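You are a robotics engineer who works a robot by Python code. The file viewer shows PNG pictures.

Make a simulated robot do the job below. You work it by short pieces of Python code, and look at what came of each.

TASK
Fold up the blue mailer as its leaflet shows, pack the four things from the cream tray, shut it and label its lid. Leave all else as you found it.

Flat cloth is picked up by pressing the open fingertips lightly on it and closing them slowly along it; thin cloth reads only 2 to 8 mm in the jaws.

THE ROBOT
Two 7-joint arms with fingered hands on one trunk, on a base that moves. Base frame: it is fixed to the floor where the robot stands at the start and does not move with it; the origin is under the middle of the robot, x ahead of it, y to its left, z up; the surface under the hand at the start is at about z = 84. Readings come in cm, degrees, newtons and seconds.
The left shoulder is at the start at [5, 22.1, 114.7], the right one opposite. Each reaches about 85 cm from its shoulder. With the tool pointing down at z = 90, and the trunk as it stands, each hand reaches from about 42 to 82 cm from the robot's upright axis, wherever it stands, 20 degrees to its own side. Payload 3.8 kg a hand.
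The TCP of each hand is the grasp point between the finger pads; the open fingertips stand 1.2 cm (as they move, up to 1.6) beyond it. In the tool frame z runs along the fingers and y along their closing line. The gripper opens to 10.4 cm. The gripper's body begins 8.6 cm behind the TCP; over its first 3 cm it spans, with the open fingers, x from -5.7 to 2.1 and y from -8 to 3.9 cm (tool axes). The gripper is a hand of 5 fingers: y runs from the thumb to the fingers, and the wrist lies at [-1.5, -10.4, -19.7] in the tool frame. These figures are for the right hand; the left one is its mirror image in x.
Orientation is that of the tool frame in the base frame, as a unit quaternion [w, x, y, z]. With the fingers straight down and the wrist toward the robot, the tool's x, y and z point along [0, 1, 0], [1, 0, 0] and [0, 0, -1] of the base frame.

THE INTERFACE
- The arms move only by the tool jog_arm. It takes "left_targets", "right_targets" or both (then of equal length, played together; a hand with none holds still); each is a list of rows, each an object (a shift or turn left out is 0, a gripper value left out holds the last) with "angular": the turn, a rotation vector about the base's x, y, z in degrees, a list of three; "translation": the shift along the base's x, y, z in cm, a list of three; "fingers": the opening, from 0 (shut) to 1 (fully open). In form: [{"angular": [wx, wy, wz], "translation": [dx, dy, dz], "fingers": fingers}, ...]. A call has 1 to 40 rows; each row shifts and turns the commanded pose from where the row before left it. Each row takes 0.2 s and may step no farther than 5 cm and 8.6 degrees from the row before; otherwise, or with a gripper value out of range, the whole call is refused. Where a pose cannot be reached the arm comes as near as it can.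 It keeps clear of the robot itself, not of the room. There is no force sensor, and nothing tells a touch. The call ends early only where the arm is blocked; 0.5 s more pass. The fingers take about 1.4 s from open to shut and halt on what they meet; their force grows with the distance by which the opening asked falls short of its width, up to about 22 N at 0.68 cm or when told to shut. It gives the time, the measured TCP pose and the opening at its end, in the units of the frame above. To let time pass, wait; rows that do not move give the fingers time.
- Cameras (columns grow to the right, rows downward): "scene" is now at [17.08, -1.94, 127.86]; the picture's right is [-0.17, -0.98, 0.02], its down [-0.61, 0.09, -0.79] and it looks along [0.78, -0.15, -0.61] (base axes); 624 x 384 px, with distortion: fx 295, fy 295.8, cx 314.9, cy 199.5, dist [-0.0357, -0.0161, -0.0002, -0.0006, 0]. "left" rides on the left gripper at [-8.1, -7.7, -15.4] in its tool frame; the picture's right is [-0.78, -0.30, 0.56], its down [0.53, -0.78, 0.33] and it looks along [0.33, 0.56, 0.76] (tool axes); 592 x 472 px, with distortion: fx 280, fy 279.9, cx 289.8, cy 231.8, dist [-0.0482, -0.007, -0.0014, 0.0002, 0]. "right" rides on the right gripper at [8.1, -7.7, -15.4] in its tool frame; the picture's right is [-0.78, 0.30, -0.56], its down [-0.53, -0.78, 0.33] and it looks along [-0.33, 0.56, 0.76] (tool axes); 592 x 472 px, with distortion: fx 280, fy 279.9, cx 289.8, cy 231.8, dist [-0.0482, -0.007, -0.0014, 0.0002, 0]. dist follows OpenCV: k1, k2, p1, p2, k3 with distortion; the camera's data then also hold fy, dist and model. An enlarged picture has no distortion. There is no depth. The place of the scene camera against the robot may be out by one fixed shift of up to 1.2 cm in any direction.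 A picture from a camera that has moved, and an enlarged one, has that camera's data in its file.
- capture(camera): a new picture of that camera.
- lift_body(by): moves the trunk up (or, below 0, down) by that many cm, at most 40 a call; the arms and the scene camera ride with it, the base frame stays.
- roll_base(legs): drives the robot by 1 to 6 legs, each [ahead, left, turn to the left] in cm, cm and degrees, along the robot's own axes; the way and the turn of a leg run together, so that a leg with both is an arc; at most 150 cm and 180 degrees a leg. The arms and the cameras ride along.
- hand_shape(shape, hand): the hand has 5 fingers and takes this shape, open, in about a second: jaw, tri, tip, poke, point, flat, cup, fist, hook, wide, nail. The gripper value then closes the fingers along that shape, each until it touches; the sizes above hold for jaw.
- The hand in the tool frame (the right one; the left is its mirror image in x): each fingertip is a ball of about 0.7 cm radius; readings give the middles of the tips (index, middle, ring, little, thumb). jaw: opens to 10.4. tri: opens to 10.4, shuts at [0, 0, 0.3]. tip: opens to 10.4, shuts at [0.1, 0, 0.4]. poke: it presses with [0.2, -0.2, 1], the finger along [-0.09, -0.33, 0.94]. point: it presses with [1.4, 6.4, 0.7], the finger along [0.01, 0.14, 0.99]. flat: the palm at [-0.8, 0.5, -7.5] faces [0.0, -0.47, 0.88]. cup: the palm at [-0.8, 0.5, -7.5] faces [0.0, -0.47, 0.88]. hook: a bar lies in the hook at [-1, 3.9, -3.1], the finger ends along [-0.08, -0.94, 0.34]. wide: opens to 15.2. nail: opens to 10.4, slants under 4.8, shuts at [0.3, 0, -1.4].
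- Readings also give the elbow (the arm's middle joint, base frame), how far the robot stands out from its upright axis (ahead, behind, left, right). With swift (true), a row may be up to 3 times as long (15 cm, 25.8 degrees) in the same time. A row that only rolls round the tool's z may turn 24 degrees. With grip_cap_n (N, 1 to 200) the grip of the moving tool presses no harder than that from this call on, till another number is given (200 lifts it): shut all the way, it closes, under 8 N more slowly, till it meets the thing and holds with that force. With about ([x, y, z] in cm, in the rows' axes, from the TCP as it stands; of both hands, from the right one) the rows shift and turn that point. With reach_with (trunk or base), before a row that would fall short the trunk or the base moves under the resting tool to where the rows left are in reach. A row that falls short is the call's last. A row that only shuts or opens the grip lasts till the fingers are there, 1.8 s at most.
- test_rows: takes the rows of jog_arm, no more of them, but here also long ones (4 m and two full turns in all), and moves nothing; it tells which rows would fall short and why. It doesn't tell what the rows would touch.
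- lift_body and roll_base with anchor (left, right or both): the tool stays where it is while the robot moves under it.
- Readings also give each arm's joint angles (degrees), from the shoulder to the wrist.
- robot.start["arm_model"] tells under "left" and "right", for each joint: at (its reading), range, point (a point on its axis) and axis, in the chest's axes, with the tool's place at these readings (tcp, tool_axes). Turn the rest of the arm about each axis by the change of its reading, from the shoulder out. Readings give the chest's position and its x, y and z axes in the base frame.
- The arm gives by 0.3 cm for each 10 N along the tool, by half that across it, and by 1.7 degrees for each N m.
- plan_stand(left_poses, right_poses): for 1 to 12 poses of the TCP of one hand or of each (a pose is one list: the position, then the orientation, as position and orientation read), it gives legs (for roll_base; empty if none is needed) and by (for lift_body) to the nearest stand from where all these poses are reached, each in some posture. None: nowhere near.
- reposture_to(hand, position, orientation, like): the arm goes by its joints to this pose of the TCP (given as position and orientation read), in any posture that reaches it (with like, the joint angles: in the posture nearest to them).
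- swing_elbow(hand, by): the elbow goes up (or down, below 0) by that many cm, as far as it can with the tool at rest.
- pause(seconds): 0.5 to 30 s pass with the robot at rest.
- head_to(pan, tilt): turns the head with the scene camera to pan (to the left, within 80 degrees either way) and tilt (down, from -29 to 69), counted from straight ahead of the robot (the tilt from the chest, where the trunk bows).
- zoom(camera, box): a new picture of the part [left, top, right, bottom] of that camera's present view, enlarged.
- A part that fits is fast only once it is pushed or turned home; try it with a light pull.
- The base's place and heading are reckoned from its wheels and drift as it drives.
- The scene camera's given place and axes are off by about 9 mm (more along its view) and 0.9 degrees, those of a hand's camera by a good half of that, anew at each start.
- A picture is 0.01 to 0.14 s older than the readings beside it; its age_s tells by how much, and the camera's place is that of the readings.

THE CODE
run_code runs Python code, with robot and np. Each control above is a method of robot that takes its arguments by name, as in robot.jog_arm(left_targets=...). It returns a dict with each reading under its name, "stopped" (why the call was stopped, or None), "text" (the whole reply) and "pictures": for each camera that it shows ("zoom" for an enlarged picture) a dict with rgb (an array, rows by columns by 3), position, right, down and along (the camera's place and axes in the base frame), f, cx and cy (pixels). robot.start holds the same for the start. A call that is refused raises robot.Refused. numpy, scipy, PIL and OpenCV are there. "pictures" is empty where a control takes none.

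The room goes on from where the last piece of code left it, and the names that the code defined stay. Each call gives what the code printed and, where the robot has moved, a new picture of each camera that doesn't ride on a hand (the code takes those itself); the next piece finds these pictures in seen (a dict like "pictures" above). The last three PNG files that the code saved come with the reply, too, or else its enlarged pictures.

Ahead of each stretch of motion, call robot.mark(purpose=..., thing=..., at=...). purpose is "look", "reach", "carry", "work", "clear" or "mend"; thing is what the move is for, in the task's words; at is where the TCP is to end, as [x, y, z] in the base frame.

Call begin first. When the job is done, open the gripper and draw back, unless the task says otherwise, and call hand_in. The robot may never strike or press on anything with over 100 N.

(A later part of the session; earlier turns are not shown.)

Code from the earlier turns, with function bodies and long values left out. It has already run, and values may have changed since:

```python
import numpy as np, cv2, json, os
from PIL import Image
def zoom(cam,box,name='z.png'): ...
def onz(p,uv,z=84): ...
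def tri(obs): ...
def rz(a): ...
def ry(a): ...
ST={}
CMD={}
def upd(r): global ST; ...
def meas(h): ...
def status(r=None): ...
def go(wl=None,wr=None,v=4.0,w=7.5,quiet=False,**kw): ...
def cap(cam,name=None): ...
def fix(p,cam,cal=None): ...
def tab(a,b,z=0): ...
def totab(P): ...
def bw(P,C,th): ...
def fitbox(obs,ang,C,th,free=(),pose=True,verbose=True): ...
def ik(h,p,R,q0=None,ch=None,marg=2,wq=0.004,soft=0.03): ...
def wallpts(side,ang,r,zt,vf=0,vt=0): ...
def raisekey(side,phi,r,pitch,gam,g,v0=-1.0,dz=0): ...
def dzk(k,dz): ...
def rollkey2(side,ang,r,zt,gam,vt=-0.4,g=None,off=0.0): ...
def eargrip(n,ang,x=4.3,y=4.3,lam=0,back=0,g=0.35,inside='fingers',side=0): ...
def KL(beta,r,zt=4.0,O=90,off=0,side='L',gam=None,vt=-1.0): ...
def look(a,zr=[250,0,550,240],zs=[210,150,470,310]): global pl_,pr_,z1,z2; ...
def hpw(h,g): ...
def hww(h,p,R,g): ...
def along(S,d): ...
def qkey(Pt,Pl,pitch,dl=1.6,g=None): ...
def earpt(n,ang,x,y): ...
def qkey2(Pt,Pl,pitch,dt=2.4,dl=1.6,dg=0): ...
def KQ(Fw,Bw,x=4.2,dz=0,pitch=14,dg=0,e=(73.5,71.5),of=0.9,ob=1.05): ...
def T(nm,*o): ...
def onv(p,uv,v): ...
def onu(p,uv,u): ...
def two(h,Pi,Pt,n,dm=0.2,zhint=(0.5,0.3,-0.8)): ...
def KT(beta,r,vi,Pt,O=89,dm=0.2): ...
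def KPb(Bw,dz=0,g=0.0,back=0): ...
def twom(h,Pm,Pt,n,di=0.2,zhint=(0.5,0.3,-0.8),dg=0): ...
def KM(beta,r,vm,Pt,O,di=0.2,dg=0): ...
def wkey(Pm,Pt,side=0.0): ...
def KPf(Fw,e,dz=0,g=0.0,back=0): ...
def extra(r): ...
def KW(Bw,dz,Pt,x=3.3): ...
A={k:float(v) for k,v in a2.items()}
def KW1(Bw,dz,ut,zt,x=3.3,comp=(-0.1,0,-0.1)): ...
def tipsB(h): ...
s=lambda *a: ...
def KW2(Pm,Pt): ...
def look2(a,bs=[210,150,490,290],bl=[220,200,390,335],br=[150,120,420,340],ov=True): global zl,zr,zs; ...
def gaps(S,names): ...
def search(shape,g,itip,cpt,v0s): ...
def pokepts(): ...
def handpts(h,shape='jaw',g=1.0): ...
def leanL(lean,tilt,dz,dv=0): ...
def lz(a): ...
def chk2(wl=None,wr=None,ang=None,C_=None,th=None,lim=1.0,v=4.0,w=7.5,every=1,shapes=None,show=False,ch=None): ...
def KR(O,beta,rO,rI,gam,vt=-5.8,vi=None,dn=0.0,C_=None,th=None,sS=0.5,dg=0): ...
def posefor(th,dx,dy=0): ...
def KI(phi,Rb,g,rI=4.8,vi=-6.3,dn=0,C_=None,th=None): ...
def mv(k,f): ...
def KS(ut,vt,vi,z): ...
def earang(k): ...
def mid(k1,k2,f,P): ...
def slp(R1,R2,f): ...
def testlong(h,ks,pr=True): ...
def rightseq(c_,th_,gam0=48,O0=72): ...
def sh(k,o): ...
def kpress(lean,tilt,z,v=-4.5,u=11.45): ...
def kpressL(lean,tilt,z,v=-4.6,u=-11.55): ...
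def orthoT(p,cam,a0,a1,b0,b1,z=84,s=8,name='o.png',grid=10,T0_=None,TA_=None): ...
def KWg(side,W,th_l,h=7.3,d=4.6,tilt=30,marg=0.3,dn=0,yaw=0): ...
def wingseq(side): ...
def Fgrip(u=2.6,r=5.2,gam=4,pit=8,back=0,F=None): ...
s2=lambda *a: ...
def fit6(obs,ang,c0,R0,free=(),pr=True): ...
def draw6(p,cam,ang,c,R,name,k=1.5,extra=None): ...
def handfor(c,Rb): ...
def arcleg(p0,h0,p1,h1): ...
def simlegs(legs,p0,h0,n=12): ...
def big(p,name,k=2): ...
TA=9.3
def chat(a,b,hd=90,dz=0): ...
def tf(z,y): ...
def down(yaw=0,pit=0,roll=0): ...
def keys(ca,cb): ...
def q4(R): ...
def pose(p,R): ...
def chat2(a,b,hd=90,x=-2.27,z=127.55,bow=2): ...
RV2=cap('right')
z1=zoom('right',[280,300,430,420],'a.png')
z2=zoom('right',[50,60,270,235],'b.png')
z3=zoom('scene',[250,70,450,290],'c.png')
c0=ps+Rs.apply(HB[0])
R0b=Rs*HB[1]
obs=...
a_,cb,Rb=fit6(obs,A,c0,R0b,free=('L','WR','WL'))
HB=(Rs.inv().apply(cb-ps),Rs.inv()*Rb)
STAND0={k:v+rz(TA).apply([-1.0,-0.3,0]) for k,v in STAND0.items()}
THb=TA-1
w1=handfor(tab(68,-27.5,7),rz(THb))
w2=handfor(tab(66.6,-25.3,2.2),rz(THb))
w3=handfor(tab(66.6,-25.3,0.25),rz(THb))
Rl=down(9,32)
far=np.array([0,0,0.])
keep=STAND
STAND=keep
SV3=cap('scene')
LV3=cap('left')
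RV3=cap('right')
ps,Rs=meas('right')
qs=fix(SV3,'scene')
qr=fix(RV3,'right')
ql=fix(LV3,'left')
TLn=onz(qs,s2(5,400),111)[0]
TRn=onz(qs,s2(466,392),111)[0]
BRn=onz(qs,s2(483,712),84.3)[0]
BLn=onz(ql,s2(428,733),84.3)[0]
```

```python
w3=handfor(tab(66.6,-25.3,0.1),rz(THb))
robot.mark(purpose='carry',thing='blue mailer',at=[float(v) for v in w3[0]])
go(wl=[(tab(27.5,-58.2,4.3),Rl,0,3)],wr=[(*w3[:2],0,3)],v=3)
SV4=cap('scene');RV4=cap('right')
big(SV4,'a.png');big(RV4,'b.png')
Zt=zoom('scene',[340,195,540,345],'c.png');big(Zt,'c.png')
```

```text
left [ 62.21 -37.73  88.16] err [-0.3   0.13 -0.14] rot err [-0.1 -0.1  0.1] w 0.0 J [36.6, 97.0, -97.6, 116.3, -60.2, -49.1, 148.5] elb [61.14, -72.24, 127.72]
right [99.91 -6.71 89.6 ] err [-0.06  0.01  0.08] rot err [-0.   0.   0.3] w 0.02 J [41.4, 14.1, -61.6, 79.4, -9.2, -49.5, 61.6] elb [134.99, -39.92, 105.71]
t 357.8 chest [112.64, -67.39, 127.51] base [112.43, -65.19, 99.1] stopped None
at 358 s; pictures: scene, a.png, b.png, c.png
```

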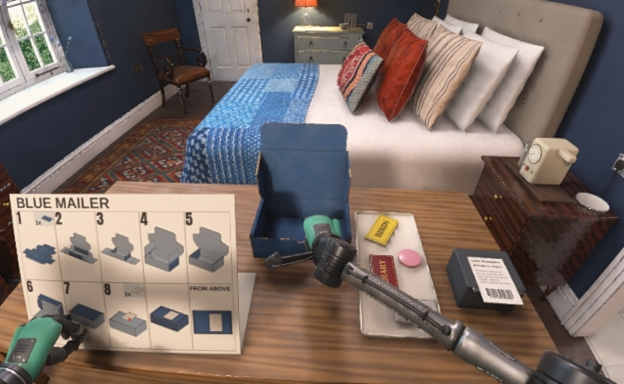

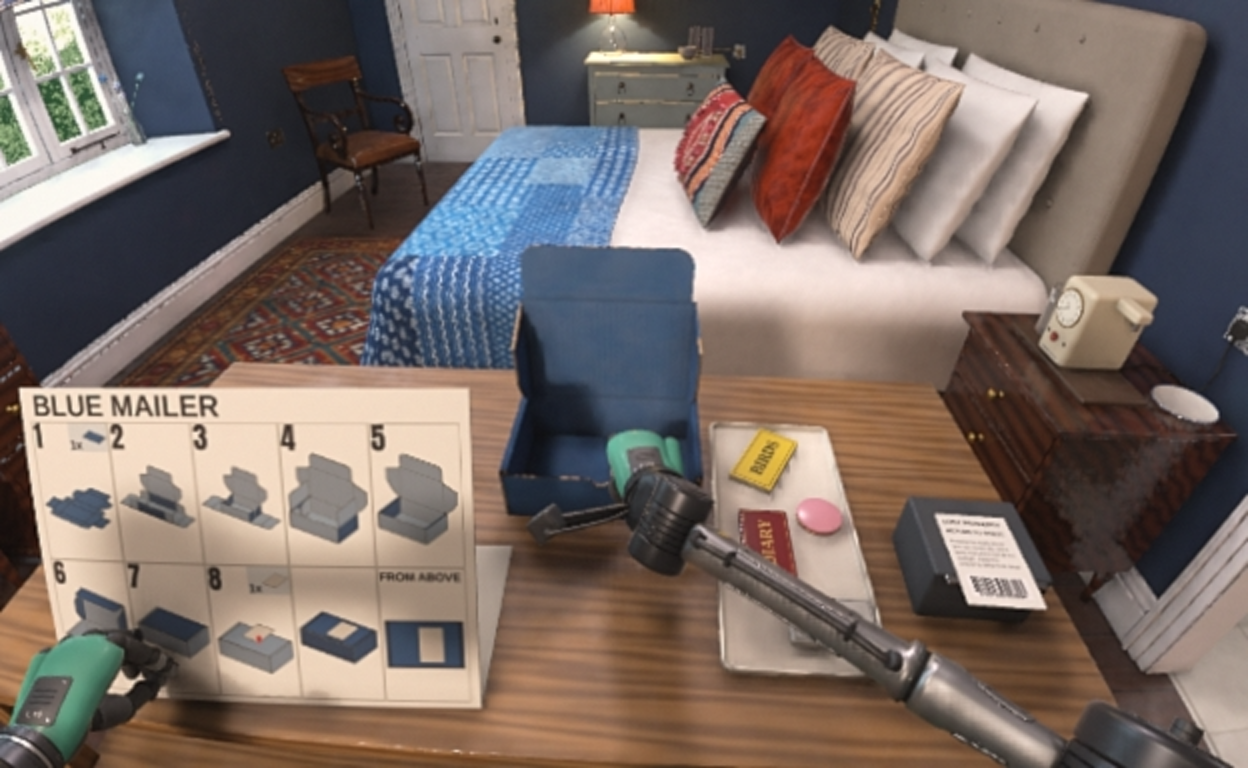

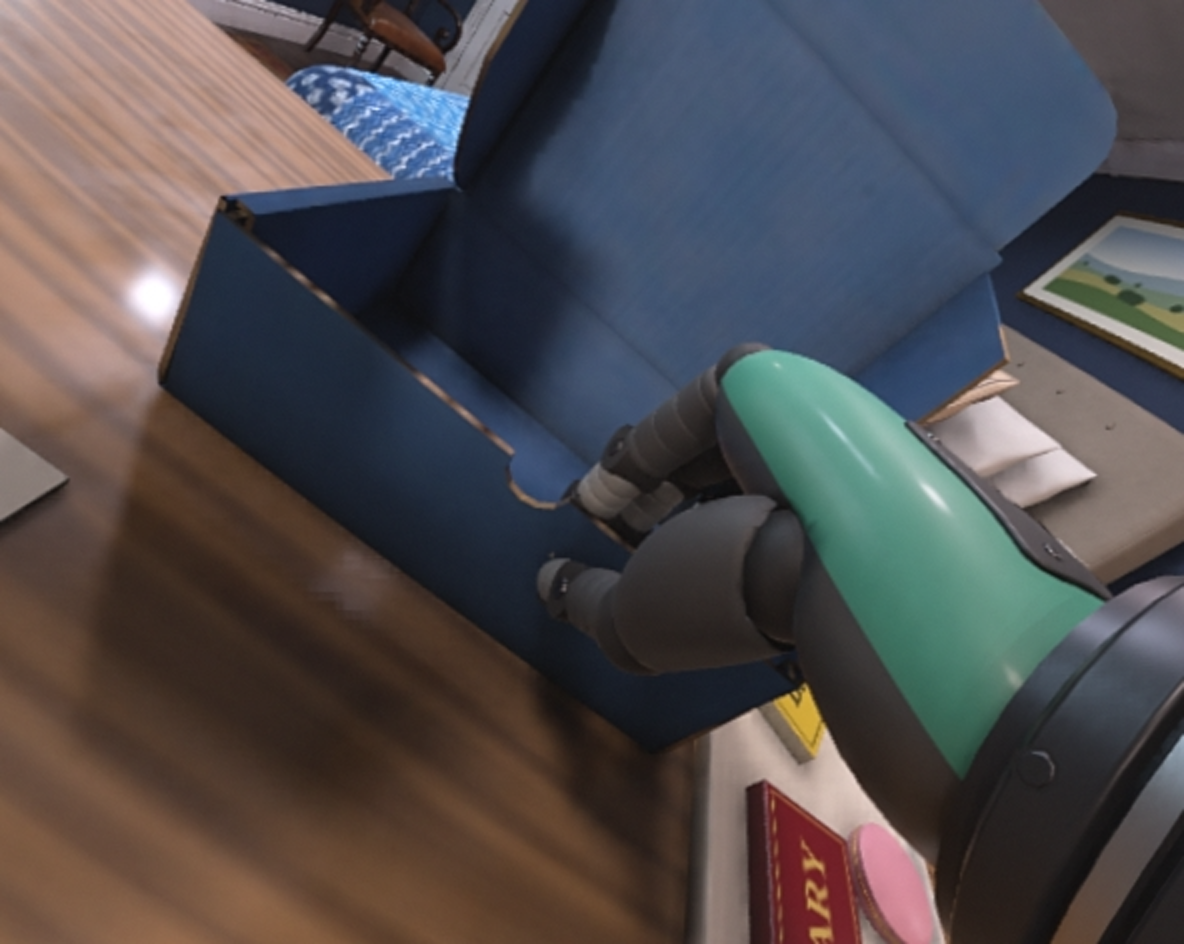

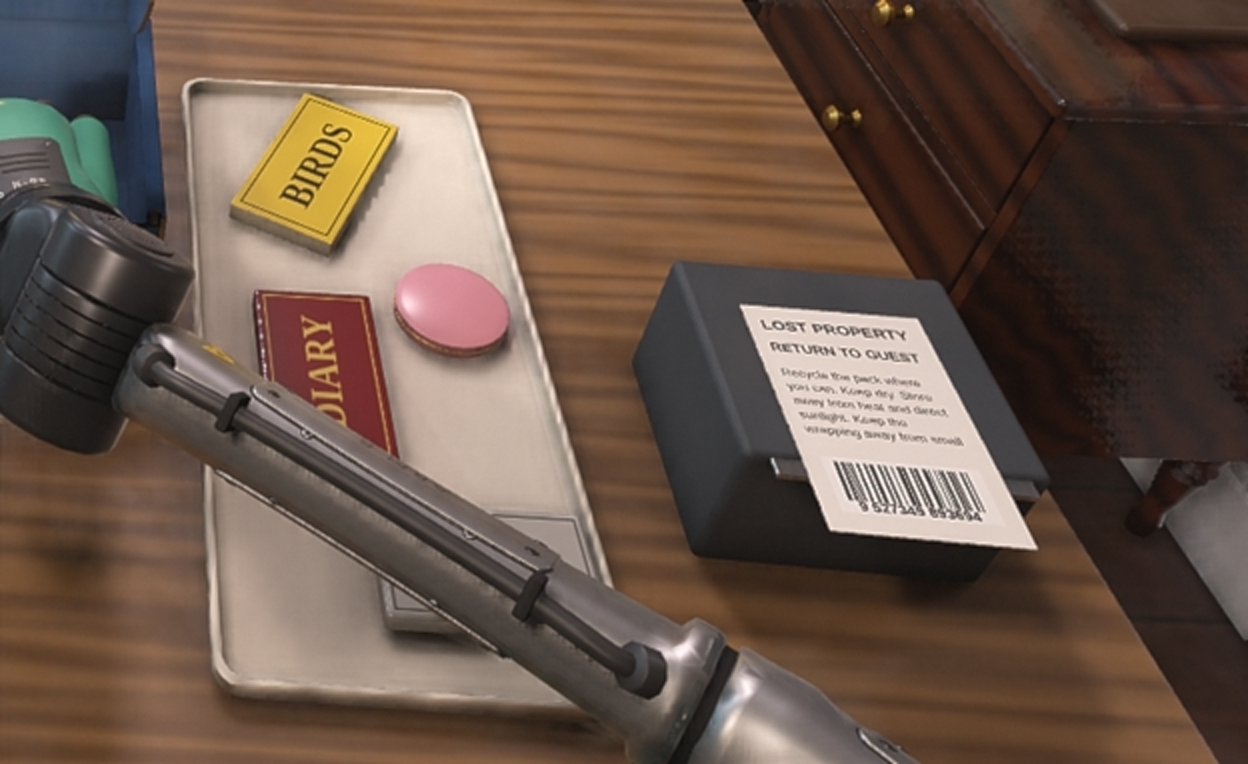

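```python
qs=fix(SV4,'scene');qr=fix(RV4,'right')
TLn=onz(qs,s2(19,389),111)[0];TRn=onz(qs,s2(468,389),111)[0];BRn=onz(qs,s2(481,709),84.3)[0]
print(totab([BRn,TRn,TLn]),'plate',totab(onz(qs,s2(513,547),84.3)),totab(onz(qr,s2(68,481),84.3)))
Zr=zoom('right',[335,330,495,472],'a.png');big(Zr,'a.png')
Zs=zoom('scene',[350,205,440,295],'b.png');big(Zs,'b.png')
Zlab=zoom('scene',[440,240,530,320],'c.png');big(Zlab,'c.png')
```

```text
[[ 56.83 -56.16   0.3 ]
 [ 56.2  -42.08  27.  ]
 [ 15.56 -44.42  27.  ]] plate [[ 56.04 -37.11   0.3 ]] [[ 56.54 -37.84   0.3 ]]
at 358 s; pictures: a.png, b.png, c.png
```

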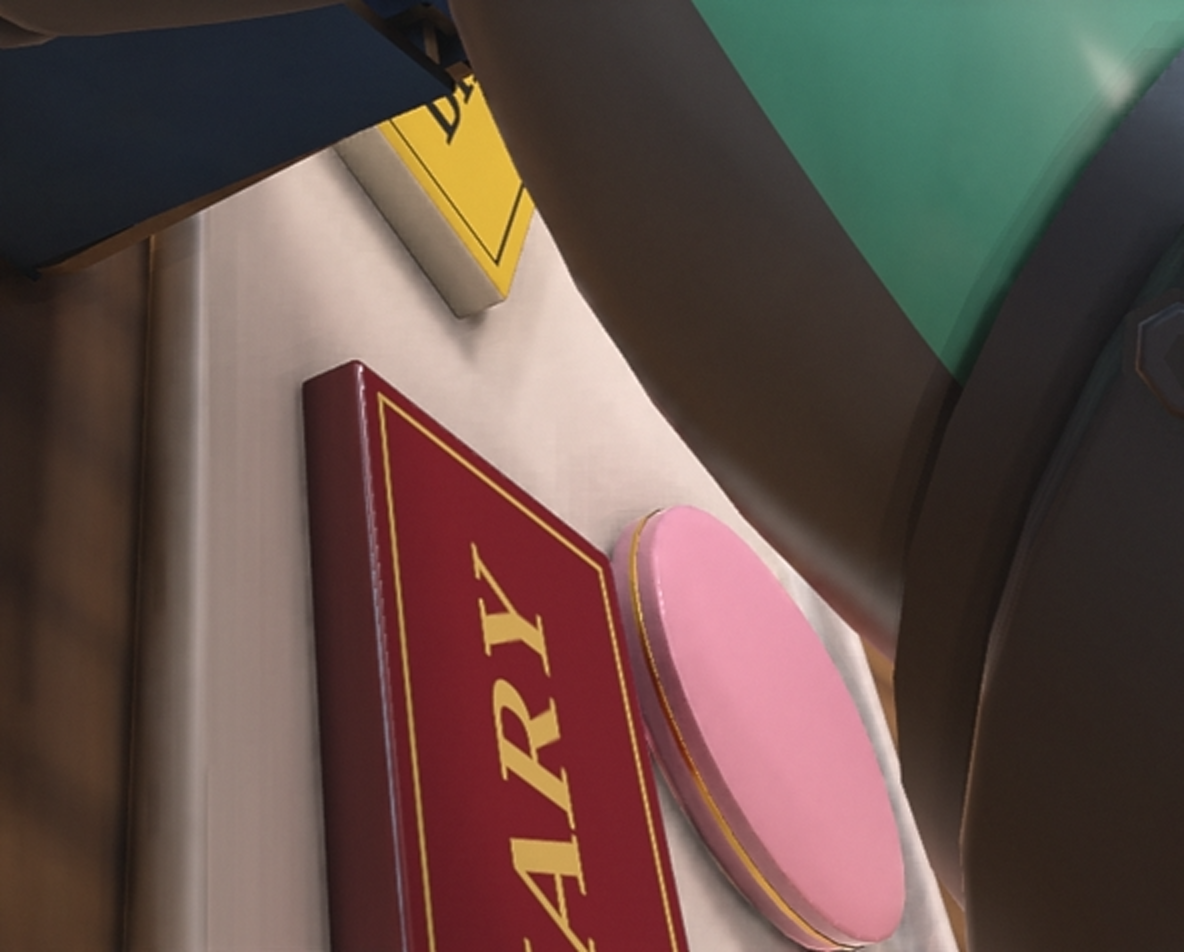

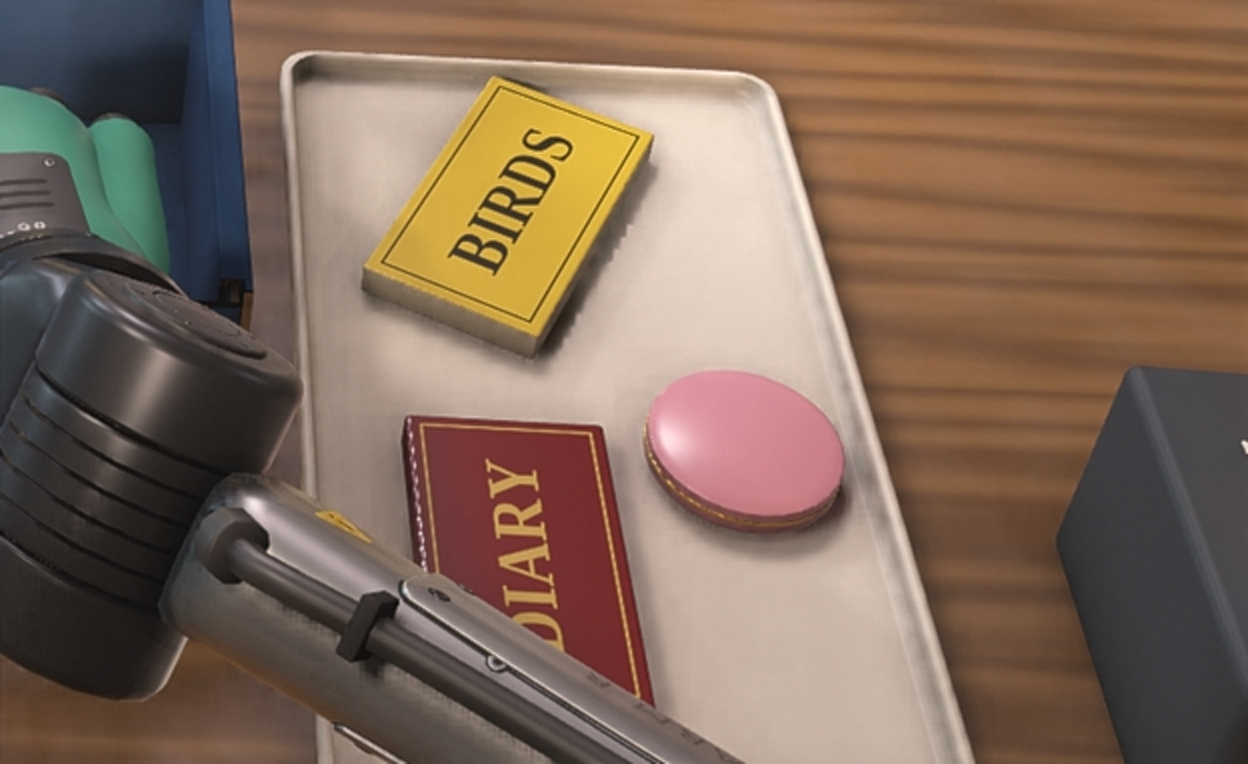

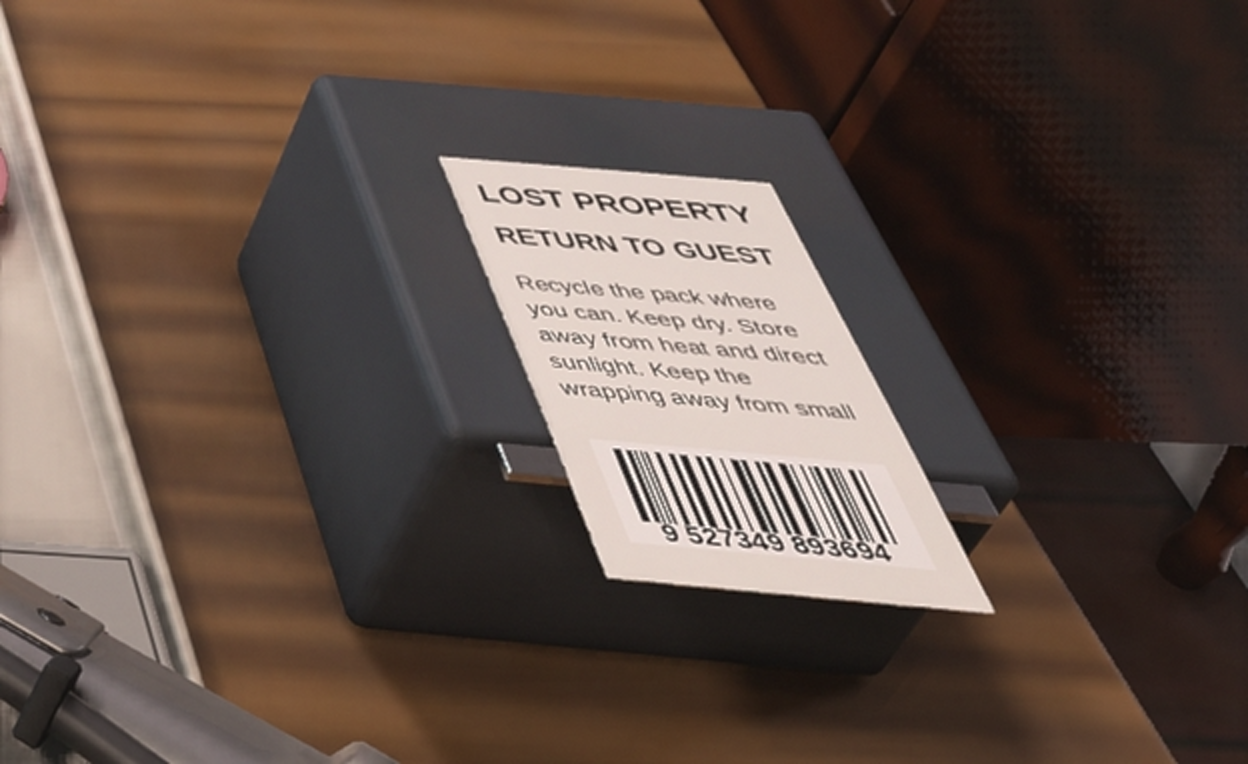

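```python
Bm=totab([BRn,TRn,TLn]);BLt=Bm[0]+Bm[2]-Bm[1]
STAND={'board':np.array([tab(*BLt),BRn,TRn,TLn]),'brn':STAND0['brn']+rz(TA).apply([1.5,0,0]),'brf':STAND0['brf']+rz(TA).apply([1.5,-0.5,0])}
a1=fix(Zr,'right');a2=fix(Zs,'scene')
for n,u,v in(('birds top near-right',(505,297),(538,335)),('birds bottom near-right',(460,318),(533,358)),('diary top far-left',(358,361),(408,416)),('diary top far-right',(610,556),(602,425)),('diary line far-left',(379,393),(418,424)),('diary line far-right',(601,571),(589,433)),('birds line',(497,263),(529,322))):
    X,e=tri([(a1,s2(*u)),(a2,s2(*v))]);print(n,totab(X),e)
for z in(85.5,86):
    print(z,'birds',totab(onz(a2,[s2(363,266),s2(538,335),s2(655,134),s2(493,76)],z)))
print('diary bottom far-left',totab(onz(a1,s2(303,382),84.4)),totab(onz(a1,s2(303,382),84.6)))
print('diary RV2',totab(onz(fix(RV2,'right'),[s2(469,712),s2(540,762)],86)),'cards RV2',totab(onz(fix(RV2,'right'),[s2(507,791),s2(470,900),s2(627,885)],86)))
ims=[orthoT(Zt,'scene',76,118,-56,-10,z=85.8,s=14,name=None,grid=5),orthoT(RV2,'right',76,118,-56,-10,z=85.8,s=14,name=None,grid=5)]
Image.fromarray(np.hstack(ims)).save('a.png')
```

```text
birds top near-right [[ 87.53 -28.31   2.08]] [0.37, 0.37]
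birds bottom near-right [[ 87.5  -28.37   1.15]] [0.37, 0.37]
diary top far-left [[ 83.19 -31.93   2.26]] [0.34, 0.34]
diary top far-right [[ 88.78 -31.95   2.24]] [0.34, 0.34]
diary line far-left [[ 83.41 -32.35   2.4 ]] [0.33, 0.33]
diary line far-right [[ 88.32 -32.39   2.33]] [0.36, 0.36]
birds line [[ 87.31 -27.85   2.17]] [0.36, 0.36]
85.5 birds [[ 82.61 -24.49   1.5 ]
 [ 87.71 -27.22   1.5 ]
 [ 93.03 -17.56   1.5 ]
 [ 87.96 -14.8    1.5 ]]
86 birds [[ 82.51 -25.01   2.  ]
 [ 87.56 -27.71   2.  ]
 [ 92.84 -18.14   2.  ]
 [ 87.81 -15.41   2.  ]]
diary bottom far-left [[ 83.92 -31.57   0.4 ]] [[ 83.68 -31.77   0.6 ]]
diary RV2 [[ 83.42 -41.88   2.  ]
 [ 88.67 -41.77   2.  ]] cards RV2 [[ 87.25 -44.35   2.  ]
 [ 87.24 -49.74   2.  ]
 [ 96.38 -44.92   2.  ]]
at 358 s; pictures: a.png
```

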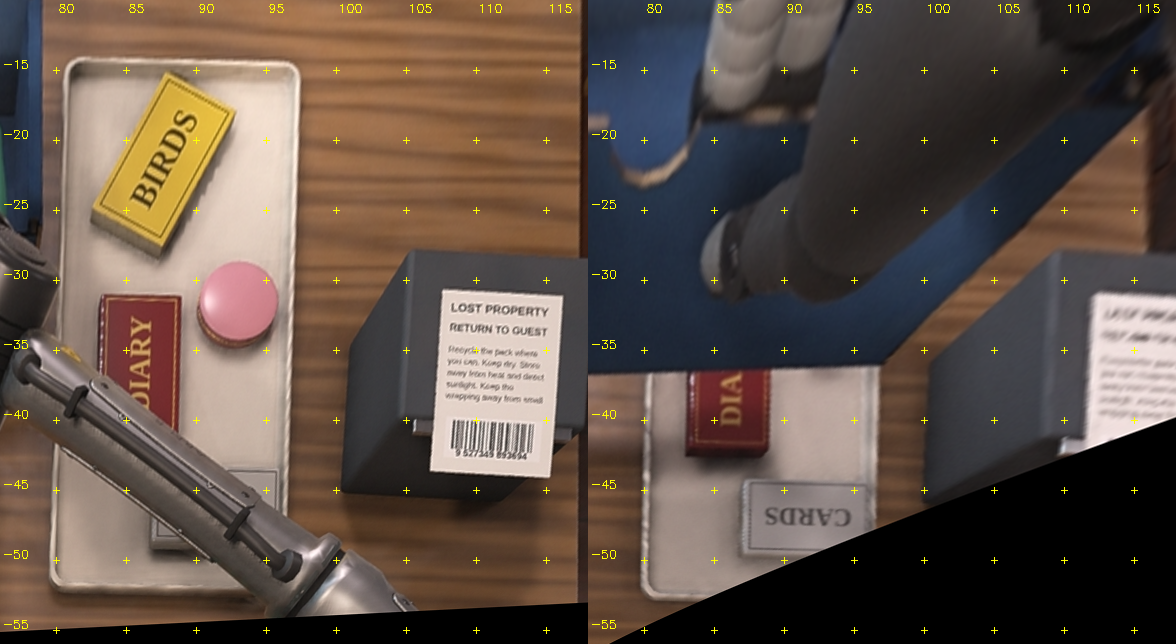

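```python
ps,Rs=meas('right');cb=ps+Rs.apply(HB[0]);Rb=Rs*HB[1]
C=np.array([cb[0],cb[1],84.25]);TH=Rb.as_euler('ZXY',degrees=True)[0];A.update(L=1,WR=87,WL=90.5,T=0);print(totab(C),TH)
def grip(yaw,lean=0,pit=0):
    """tool down, closing line turned by yaw from +b; lean>0 raises the little-finger side"""
    return down(yaw,pit)*ry(-lean)
print((rz(-TA)*grip(61,8)).apply([0,0,-20]),(rz(-TA)*grip(61,8)).apply([-3,0,0]))
for g in(0.36,0.40,0.46): print(g,hpw('right',g)[[9,19,29,39,49]].round(2).tolist())
p0,R0_,_=CMD['right']
wr=[(p0,R0_,0.17,2),(p0+[0,0,5.5],R0_,0.2,2),(tab(78,-33,16),slp(R0_,grip(55,8),0.45),0.35),(tab(87.5,-29,20.5),grip(55,8),0.46)]
wl=[(tab(28,-62,5),Rl,0,2),(tab(28.5,-69,7),Rl,0,2),None,None]
chk2(wl,wr,lim=2)
```

```text
[[ 66.5  -25.29   0.25]] 8.568294205852863
[-1.35 -2.43 19.81] [1.44 2.6  0.42]
0.36 [[0.6, 3.44, 0.35, 0.7], [-1.1, 3.44, 0.4, 0.7], [-2.8, 3.54, 0.0, 0.7], [-4.3, 3.44, -1.57, 0.7], [0.0, -3.48, 0.25, 0.7]]
0.4 [[0.6, 3.74, 0.35, 0.7], [-1.1, 3.74, 0.4, 0.7], [-2.8, 3.84, 0.0, 0.7], [-4.3, 3.74, -1.61, 0.7], [0.0, -3.78, 0.25, 0.7]]
0.46 [[0.6, 4.2, 0.35, 0.7], [-1.1, 4.2, 0.4, 0.7], [-2.8, 4.3, 0.0, 0.7], [-4.3, 4.2, -1.67, 0.7], [0.0, -4.23, 0.25, 0.7]]
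0 right [100.   -6.7  89.5]  F:0.3(idx6)
1 right [100.   -6.7  89.5]  F:0.7(idx6)
2 right [100.   -6.7  92.3]  F:1.1(thumb9)
10 left [ 65.2 -48.4  91. ] [  30.  109. -107.  129.  -74.  -61.  155.] 
10 right [117.    0.6 104.5] [ 70.  30. -55.  65.  75. -66. -34.]
at 358 s; pictures: none, as the robot has not moved
```

```python
robot.mark(purpose='clear',thing='blue mailer',at=[float(v) for v in wr[1][0]])
go(wl[:2],wr[:2],quiet=True)
robot.mark(purpose='reach',thing='bird book',at=[float(v) for v in tab(87.5,-29,8.3)])
go(None,wr[2:])
SV5=cap('scene');RV5=cap('right');big(SV5,'a.png');big(RV5,'b.png');print(ST['right_fingertips'])
```

```text
left [ 65.06 -48.17  90.73] err [-0.18  0.19 -0.27] rot err [-0.1 -0.1  0.1] w 0.0 J [28.7, 109.2, -106.1, 128.1, -73.4, -61.1, 155.4] elb [62.76, -75.13, 133.18]
right [116.82   0.61 104.75] err [-0.18 -0.04  0.25] rot err [-0.  -0.   0.3] w 7.09 J [71.9, 31.5, -59.1, 65.3, 78.0, -64.3, -32.9] elb [142.84, -32.67, 119.87]
t 361.1 chest [112.69, -67.24, 127.43] base [112.43, -65.19, 99.1] stopped None
[[0.63, 4.16, 0.41], [-1.1, 4.16, 0.36], [-2.71, 4.19, 0.07], [-4.12, 4.23, -1.09], [0.06, -4.22, 0.28]]
at 361 s; pictures: scene, a.png, b.png
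```

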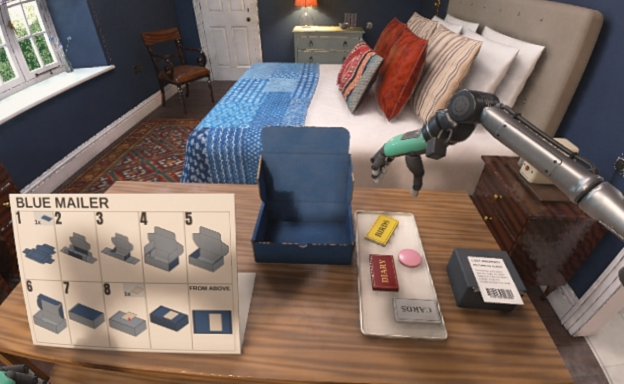

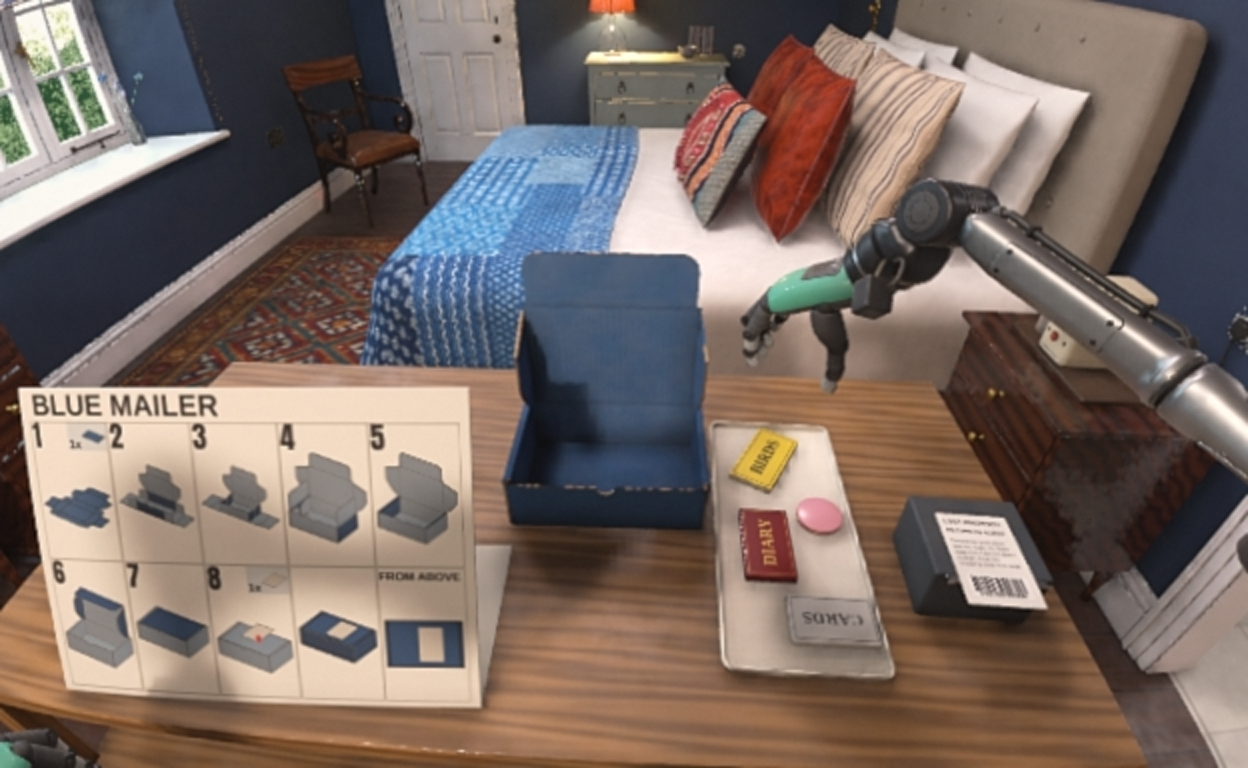

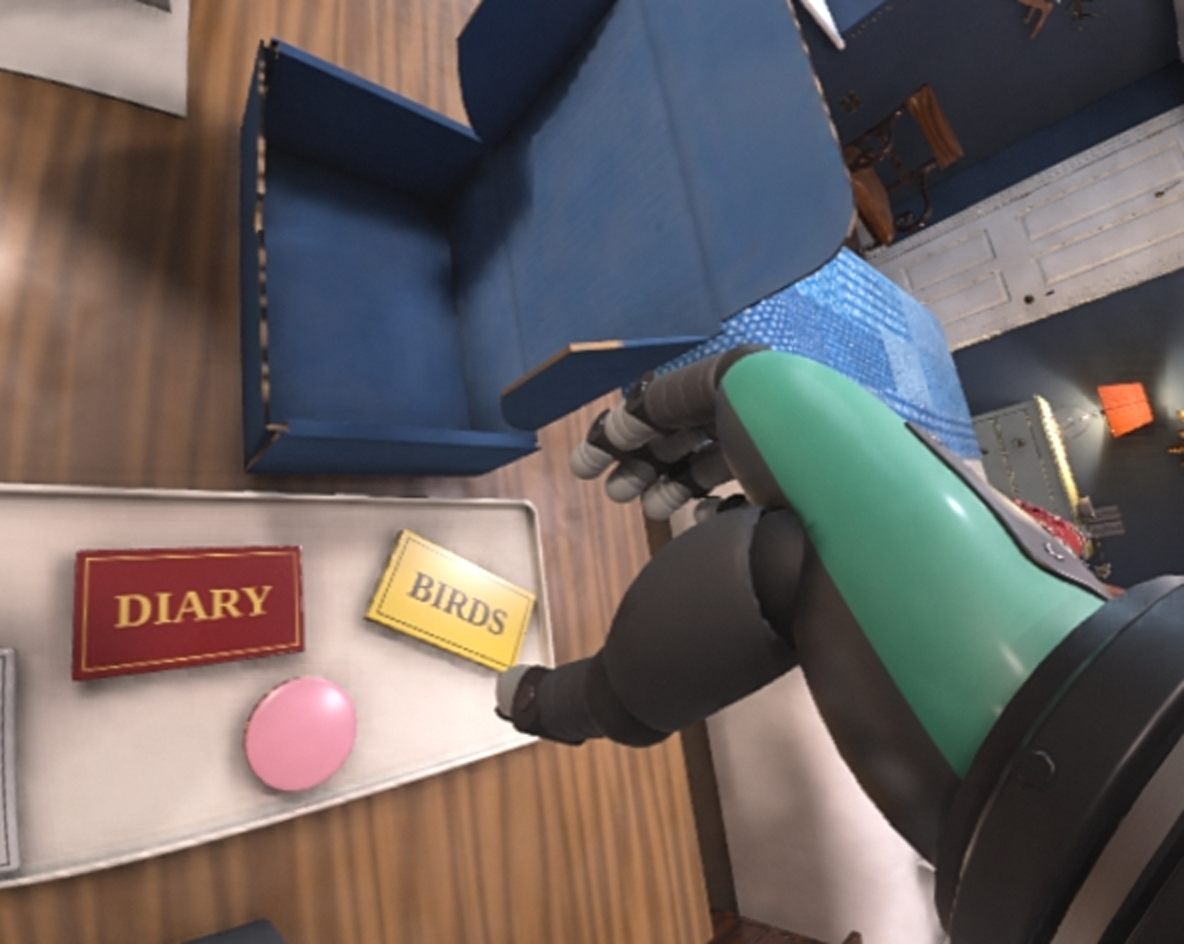

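```python
Zs5=zoom('scene',[235,120,375,275],'a.png');big(Zs5,'a.png')
Zt5=zoom('scene',[345,205,465,345],'b.png');big(Zt5,'b.png')
Zr5=zoom('right',[0,210,290,442],'c.png');big(Zr5,'c.png')
Zb5=zoom('right',[100,0,400,240],'d.png')
```

```text
at 361 s; pictures: b.png, c.png, d.png
```

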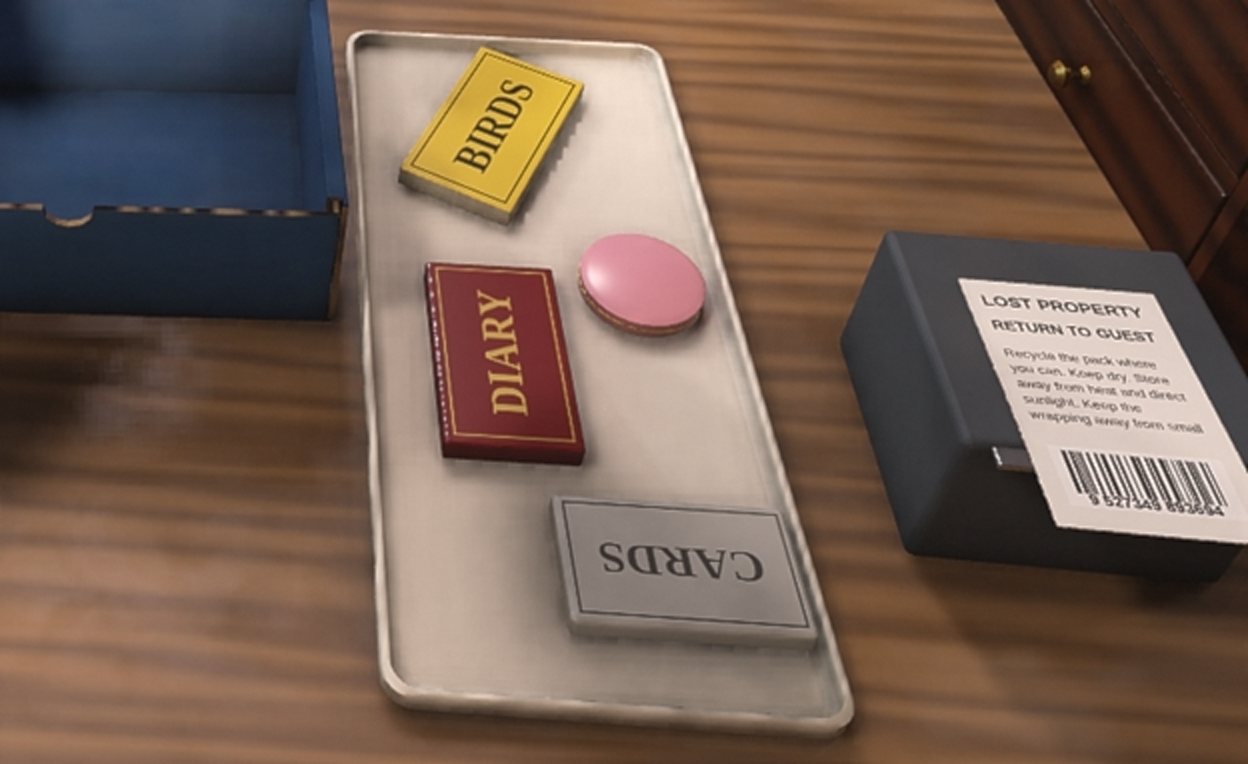

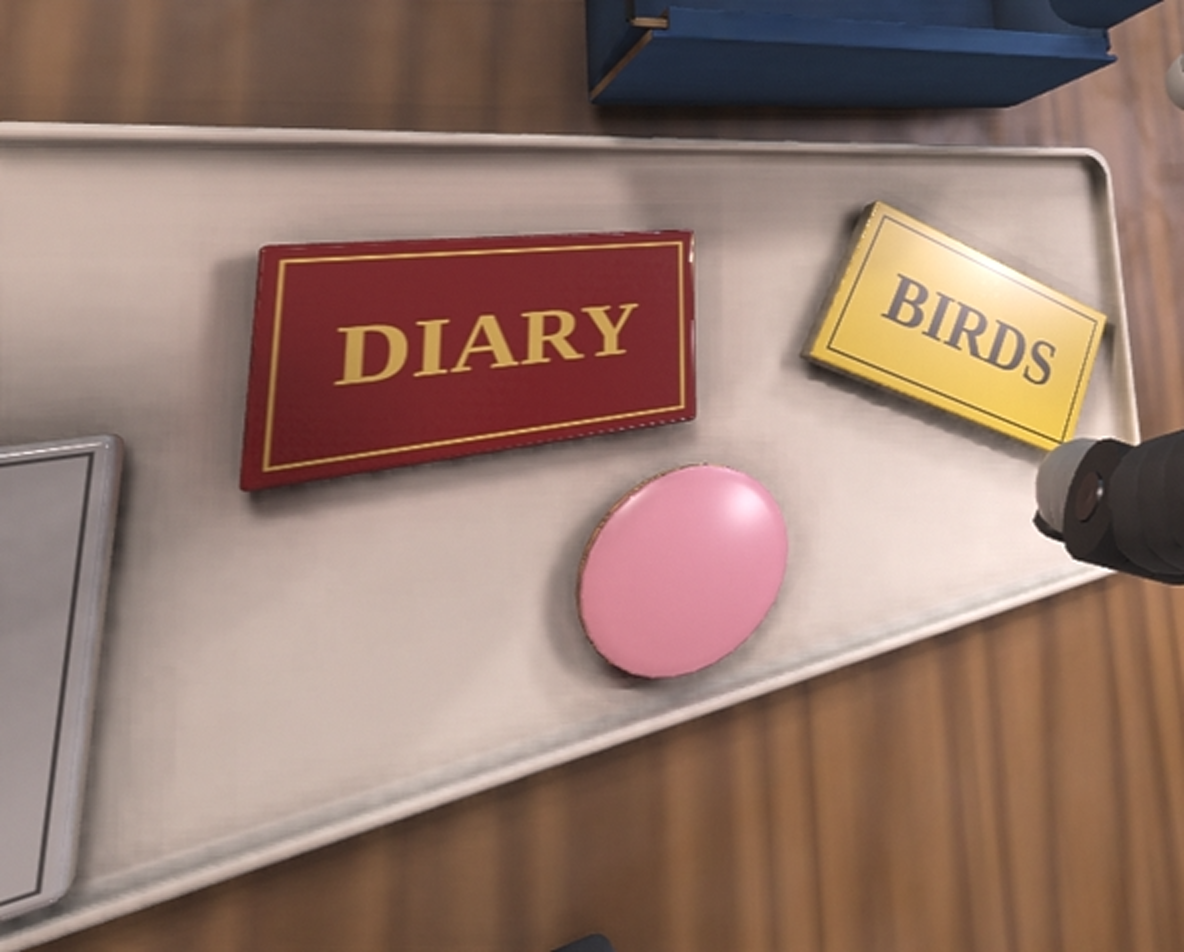

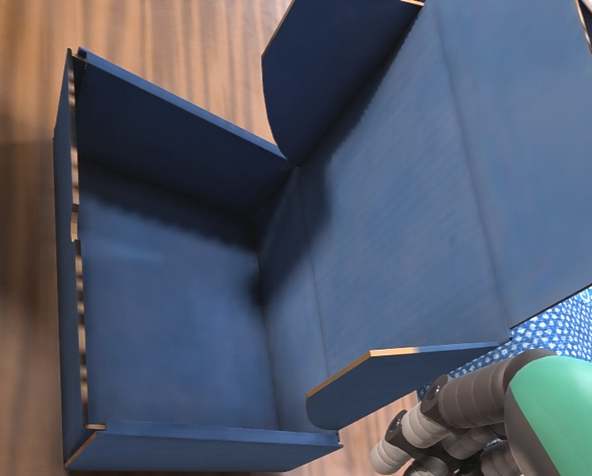

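```python
b1=fix(Zr5,'right');b2=fix(Zt5,'scene');a1=fix(Zr,'right')
PT={'dFL':[(b1,(683,241)),(b2,(435,268)),(a1,(379,393))],'dFR':[(b1,(683,408)),(b2,(544,272)),(a1,(601,571))],'dNL':[(b1,(280,261)),(b2,(454,432))],'dNR':[(b1,(265,470)),(b2,(574,439))],
    'bNR':[(b1,(826,348)),(b2,(504,203)),(a1,(497,263))],'bNL':[(b1,(883,216)),(b2,(411,166))],'bFL':[(b1,(1091,322)),(b2,(486,55))],'cFL':[(b1,(96,451)),(b2,(564,503))],'cFR':[(b1,(41,893)),(b2,(778,513))]}
for k,v in PT.items():
    X,e=tri([(p,s2(*u)) for p,u in v]);o=f'{k} {totab(X)} {e}'
    if len(v)==3: X,e=tri([(p,s2(*u)) for p,u in (v[0],v[2])]);o+=f' hand only {totab(X)} {e}'
    print(o)
obs=[('scene',SV5,[('F',1,s2(512,525)),('F',0,s2(700,528)),('F',2,s2(507,483)),('F',6,s2(705,490)),('L',3,s2(523,311)),('L',2,s2(701,311))]),
     ('right',Zb5,[('F',0,(64,467)),('F',6,(88,430)),('F',2,(73,55)),('L',2,(511,338)),('WR',5,(371,353)),('L',0,(297,164))])]
a_,cb,Rb=fit6(obs,A,C,rz(TH),free=('L','WR'));print(totab(cb))
ims=[orthoT(Zt5,'scene',76,100,-56,-10,z=85.7,s=20,name=None,grid=5),orthoT(Zr5,'right',76,100,-56,-10,z=85.7,s=20,name=None,grid=5)]
Image.fromarray(np.hstack(ims)).save('a.png')
```

```text
dFL [[ 83.87 -32.03   1.96]] [0.35, 0.53, 0.24] hand only [[ 84.14 -32.07   1.64]] [0.02, 0.02]
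dFR [[ 88.77 -32.17   2.04]] [0.38, 0.57, 0.3] hand only [[ 89.1  -32.21   1.63]] [0.03, 0.03]
dNL [[ 83.69 -41.08   2.38]] [0.46, 0.46]
dNR [[ 88.51 -41.18   2.52]] [0.41, 0.41]
bNR [[ 87.64 -27.72   1.92]] [0.41, 0.57, 0.23] hand only [[ 87.94 -27.73   1.57]] [0.09, 0.09]
bNL [[ 83.39 -25.45   2.16]] [0.46, 0.46]
bFL [[ 88.07 -17.35   2.66]] [0.49, 0.49]
cFL [[ 87.62 -43.91   2.1 ]] [0.33, 0.33]
cFR [[ 95.8  -44.12   2.52]] [0.28, 0.28]
C [96.35 -0.33 83.92] ypr [11.  -0.5  0.3] {'L': 2.9, 'WR': 85.2} res [ 0.3  0.9  0.4  1.1  0.   0.8  0.5  0.5 -0.1 -0.   0.3  0.4  0.2 -0.6  0.6 -0.5  0.2 -0.7 -0.1 -0.1  0.4 -0.   0.3  0.1]
[[ 66.96 -26.63  -0.08]]
at 361 s; pictures: a.png
```

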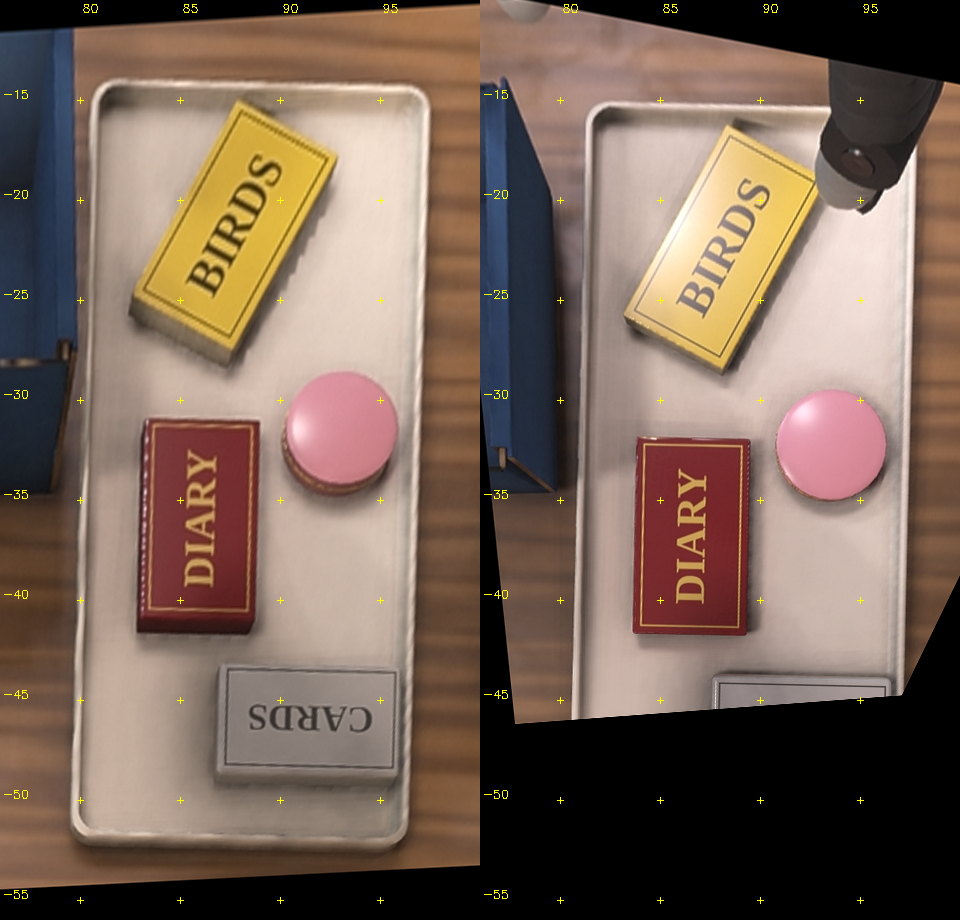

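```python
obs=[('right',Zb5,[('F',0,(64,467)),('F',6,(88,430)),('F',2,(73,55)),('L',2,(511,338)),('WR',5,(371,353)),('L',0,(297,164))])]
a_,C,TH=fitbox(obs,A,C,TH,('L','WR'));print(totab(C))
def lift(by,**k):
    before={h:meas(h) for h in('left','right')};r=robot.lift_body(by=by,**k);upd(r)
    if r['stopped']: print('STOPPED',r['text'][:500])
    for h in before:
        p,R=meas(h);e=before[h][0]-CMD[h][0];CMD[h]=[p-np.clip(e,-0.25,0.25),R,CMD[h][2]]
    status();return r
r=lift(-12.2);print(totab(meas('right')[0]),ST['stands out'],ST['chest axes'],ST['head pan, tilt'])
```

```text
C [97.   -0.45 84.25] th 11.0 {'B': 90.5, 'L': np.float64(4.3), 'F': 88.5, 'eBR': 90, 'eFR': 90, 'eBL': 81.2, 'eFL': 92.3, 'OL': 90, 'SL': 90, 'IL': 90, 'OR': 90, 'SR': 90, 'IR': 90, 'WR': np.float64(87.6), 'WL': 90.5, 'T': 0} res [-0.   0.   0.3 -0.  -0.2 -0.5 -0.   0.1  0.  -0.   0.3  0.2]
[[ 67.58 -26.85   0.25]]
left [ 65.24 -48.27  78.82] err [-0.18  0.19 -0.25] rot err [0. 0. 0.] w 0.0 J [14.9, 110.6, -95.2, 130.0, -74.8, -70.4, 159.1] elb [62.02, -69.6, 122.03]
right [116.87   0.54  92.59] err [-0.18 -0.04  0.25] rot err [0. 0. 0.] w 7.09 J [64.2, 28.7, -37.1, 76.9, 62.2, -76.2, -31.0] elb [142.11, -31.91, 101.85]
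t 363.2 chest [112.18, -64.23, 115.09] base [112.43, -65.19, 99.1] stopped None
[[ 87.36 -29.09   8.59]] [70.9, 36.9, 56.7, 42.4] [[-0.1593, 0.977, -0.1414], [-0.987, -0.161, -0.0001], [-0.0228, 0.1396, 0.9899]] [3.0, 36.1]
at 363 s; pictures: scene
```

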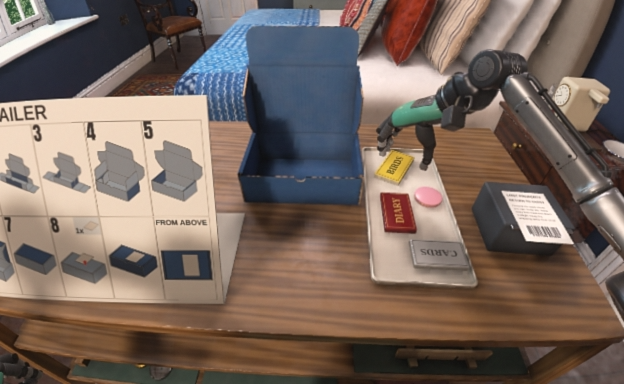

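```python
RV6=cap('right');big(RV6,'a.png')
Zr6=zoom('right',[130,250,380,450],'b.png');big(Zr6,'b.png')
for lean in(0,3,6):
    for z in(1.6,10):
        q,e1,e2=ik('right',tab(88.1,-22.8,z),grip(62,lean,-1));print('birds',lean,z,q.round(0),round(e1,2),round(e2,2))
for u in(-3.8,):
    for z in(1.4,10):
        p=bw([u,0.3,z-0.25],C,TH);q,e1,e2=ik('right',p,grip(TH-TA,3,-1));print('box',totab(p),q.round(0),round(e1,2),round(e2,2))
print(hpw('right',0.42)[:, :].round(1).tolist())
```

```text
Traceback (most recent call last):
  File "code283", line 5, in <module>
    q,e1,e2=ik('right',tab(88.1,-22.8,z),grip(62,lean,-1));print('birds',lean,z,q.round(0),round(e1,2),round(e2,2))
            ~~^^^^^^^^^^^^^^^^^^^^^^^^^^^^^^^^^^^^^^^^^^^^
  File "code44", line 8, in ik
    s=least_squares(f,np.clip(q0,lo+.01,hi-.01),bounds=(lo,hi),max_nfev=60,x_scale=10)
  File "code44", line 6, in f
    a,b,_=fkm(h,q,ch);E=b@Rm.T
          ~~~^^^^^^^^
  File "code30", line 8, in fkm
    pt=PT[h][i];P.append(R@pt+t);Ri=I3+np.sin(an[i])*KK[h][i]+(1-np.cos(an[i]))*K2[h][i];t=t+R@(pt-Ri@pt);R=R@Ri
       ~~^^^
KeyError: 'right'
at 363 s; pictures: a.png, b.png
```

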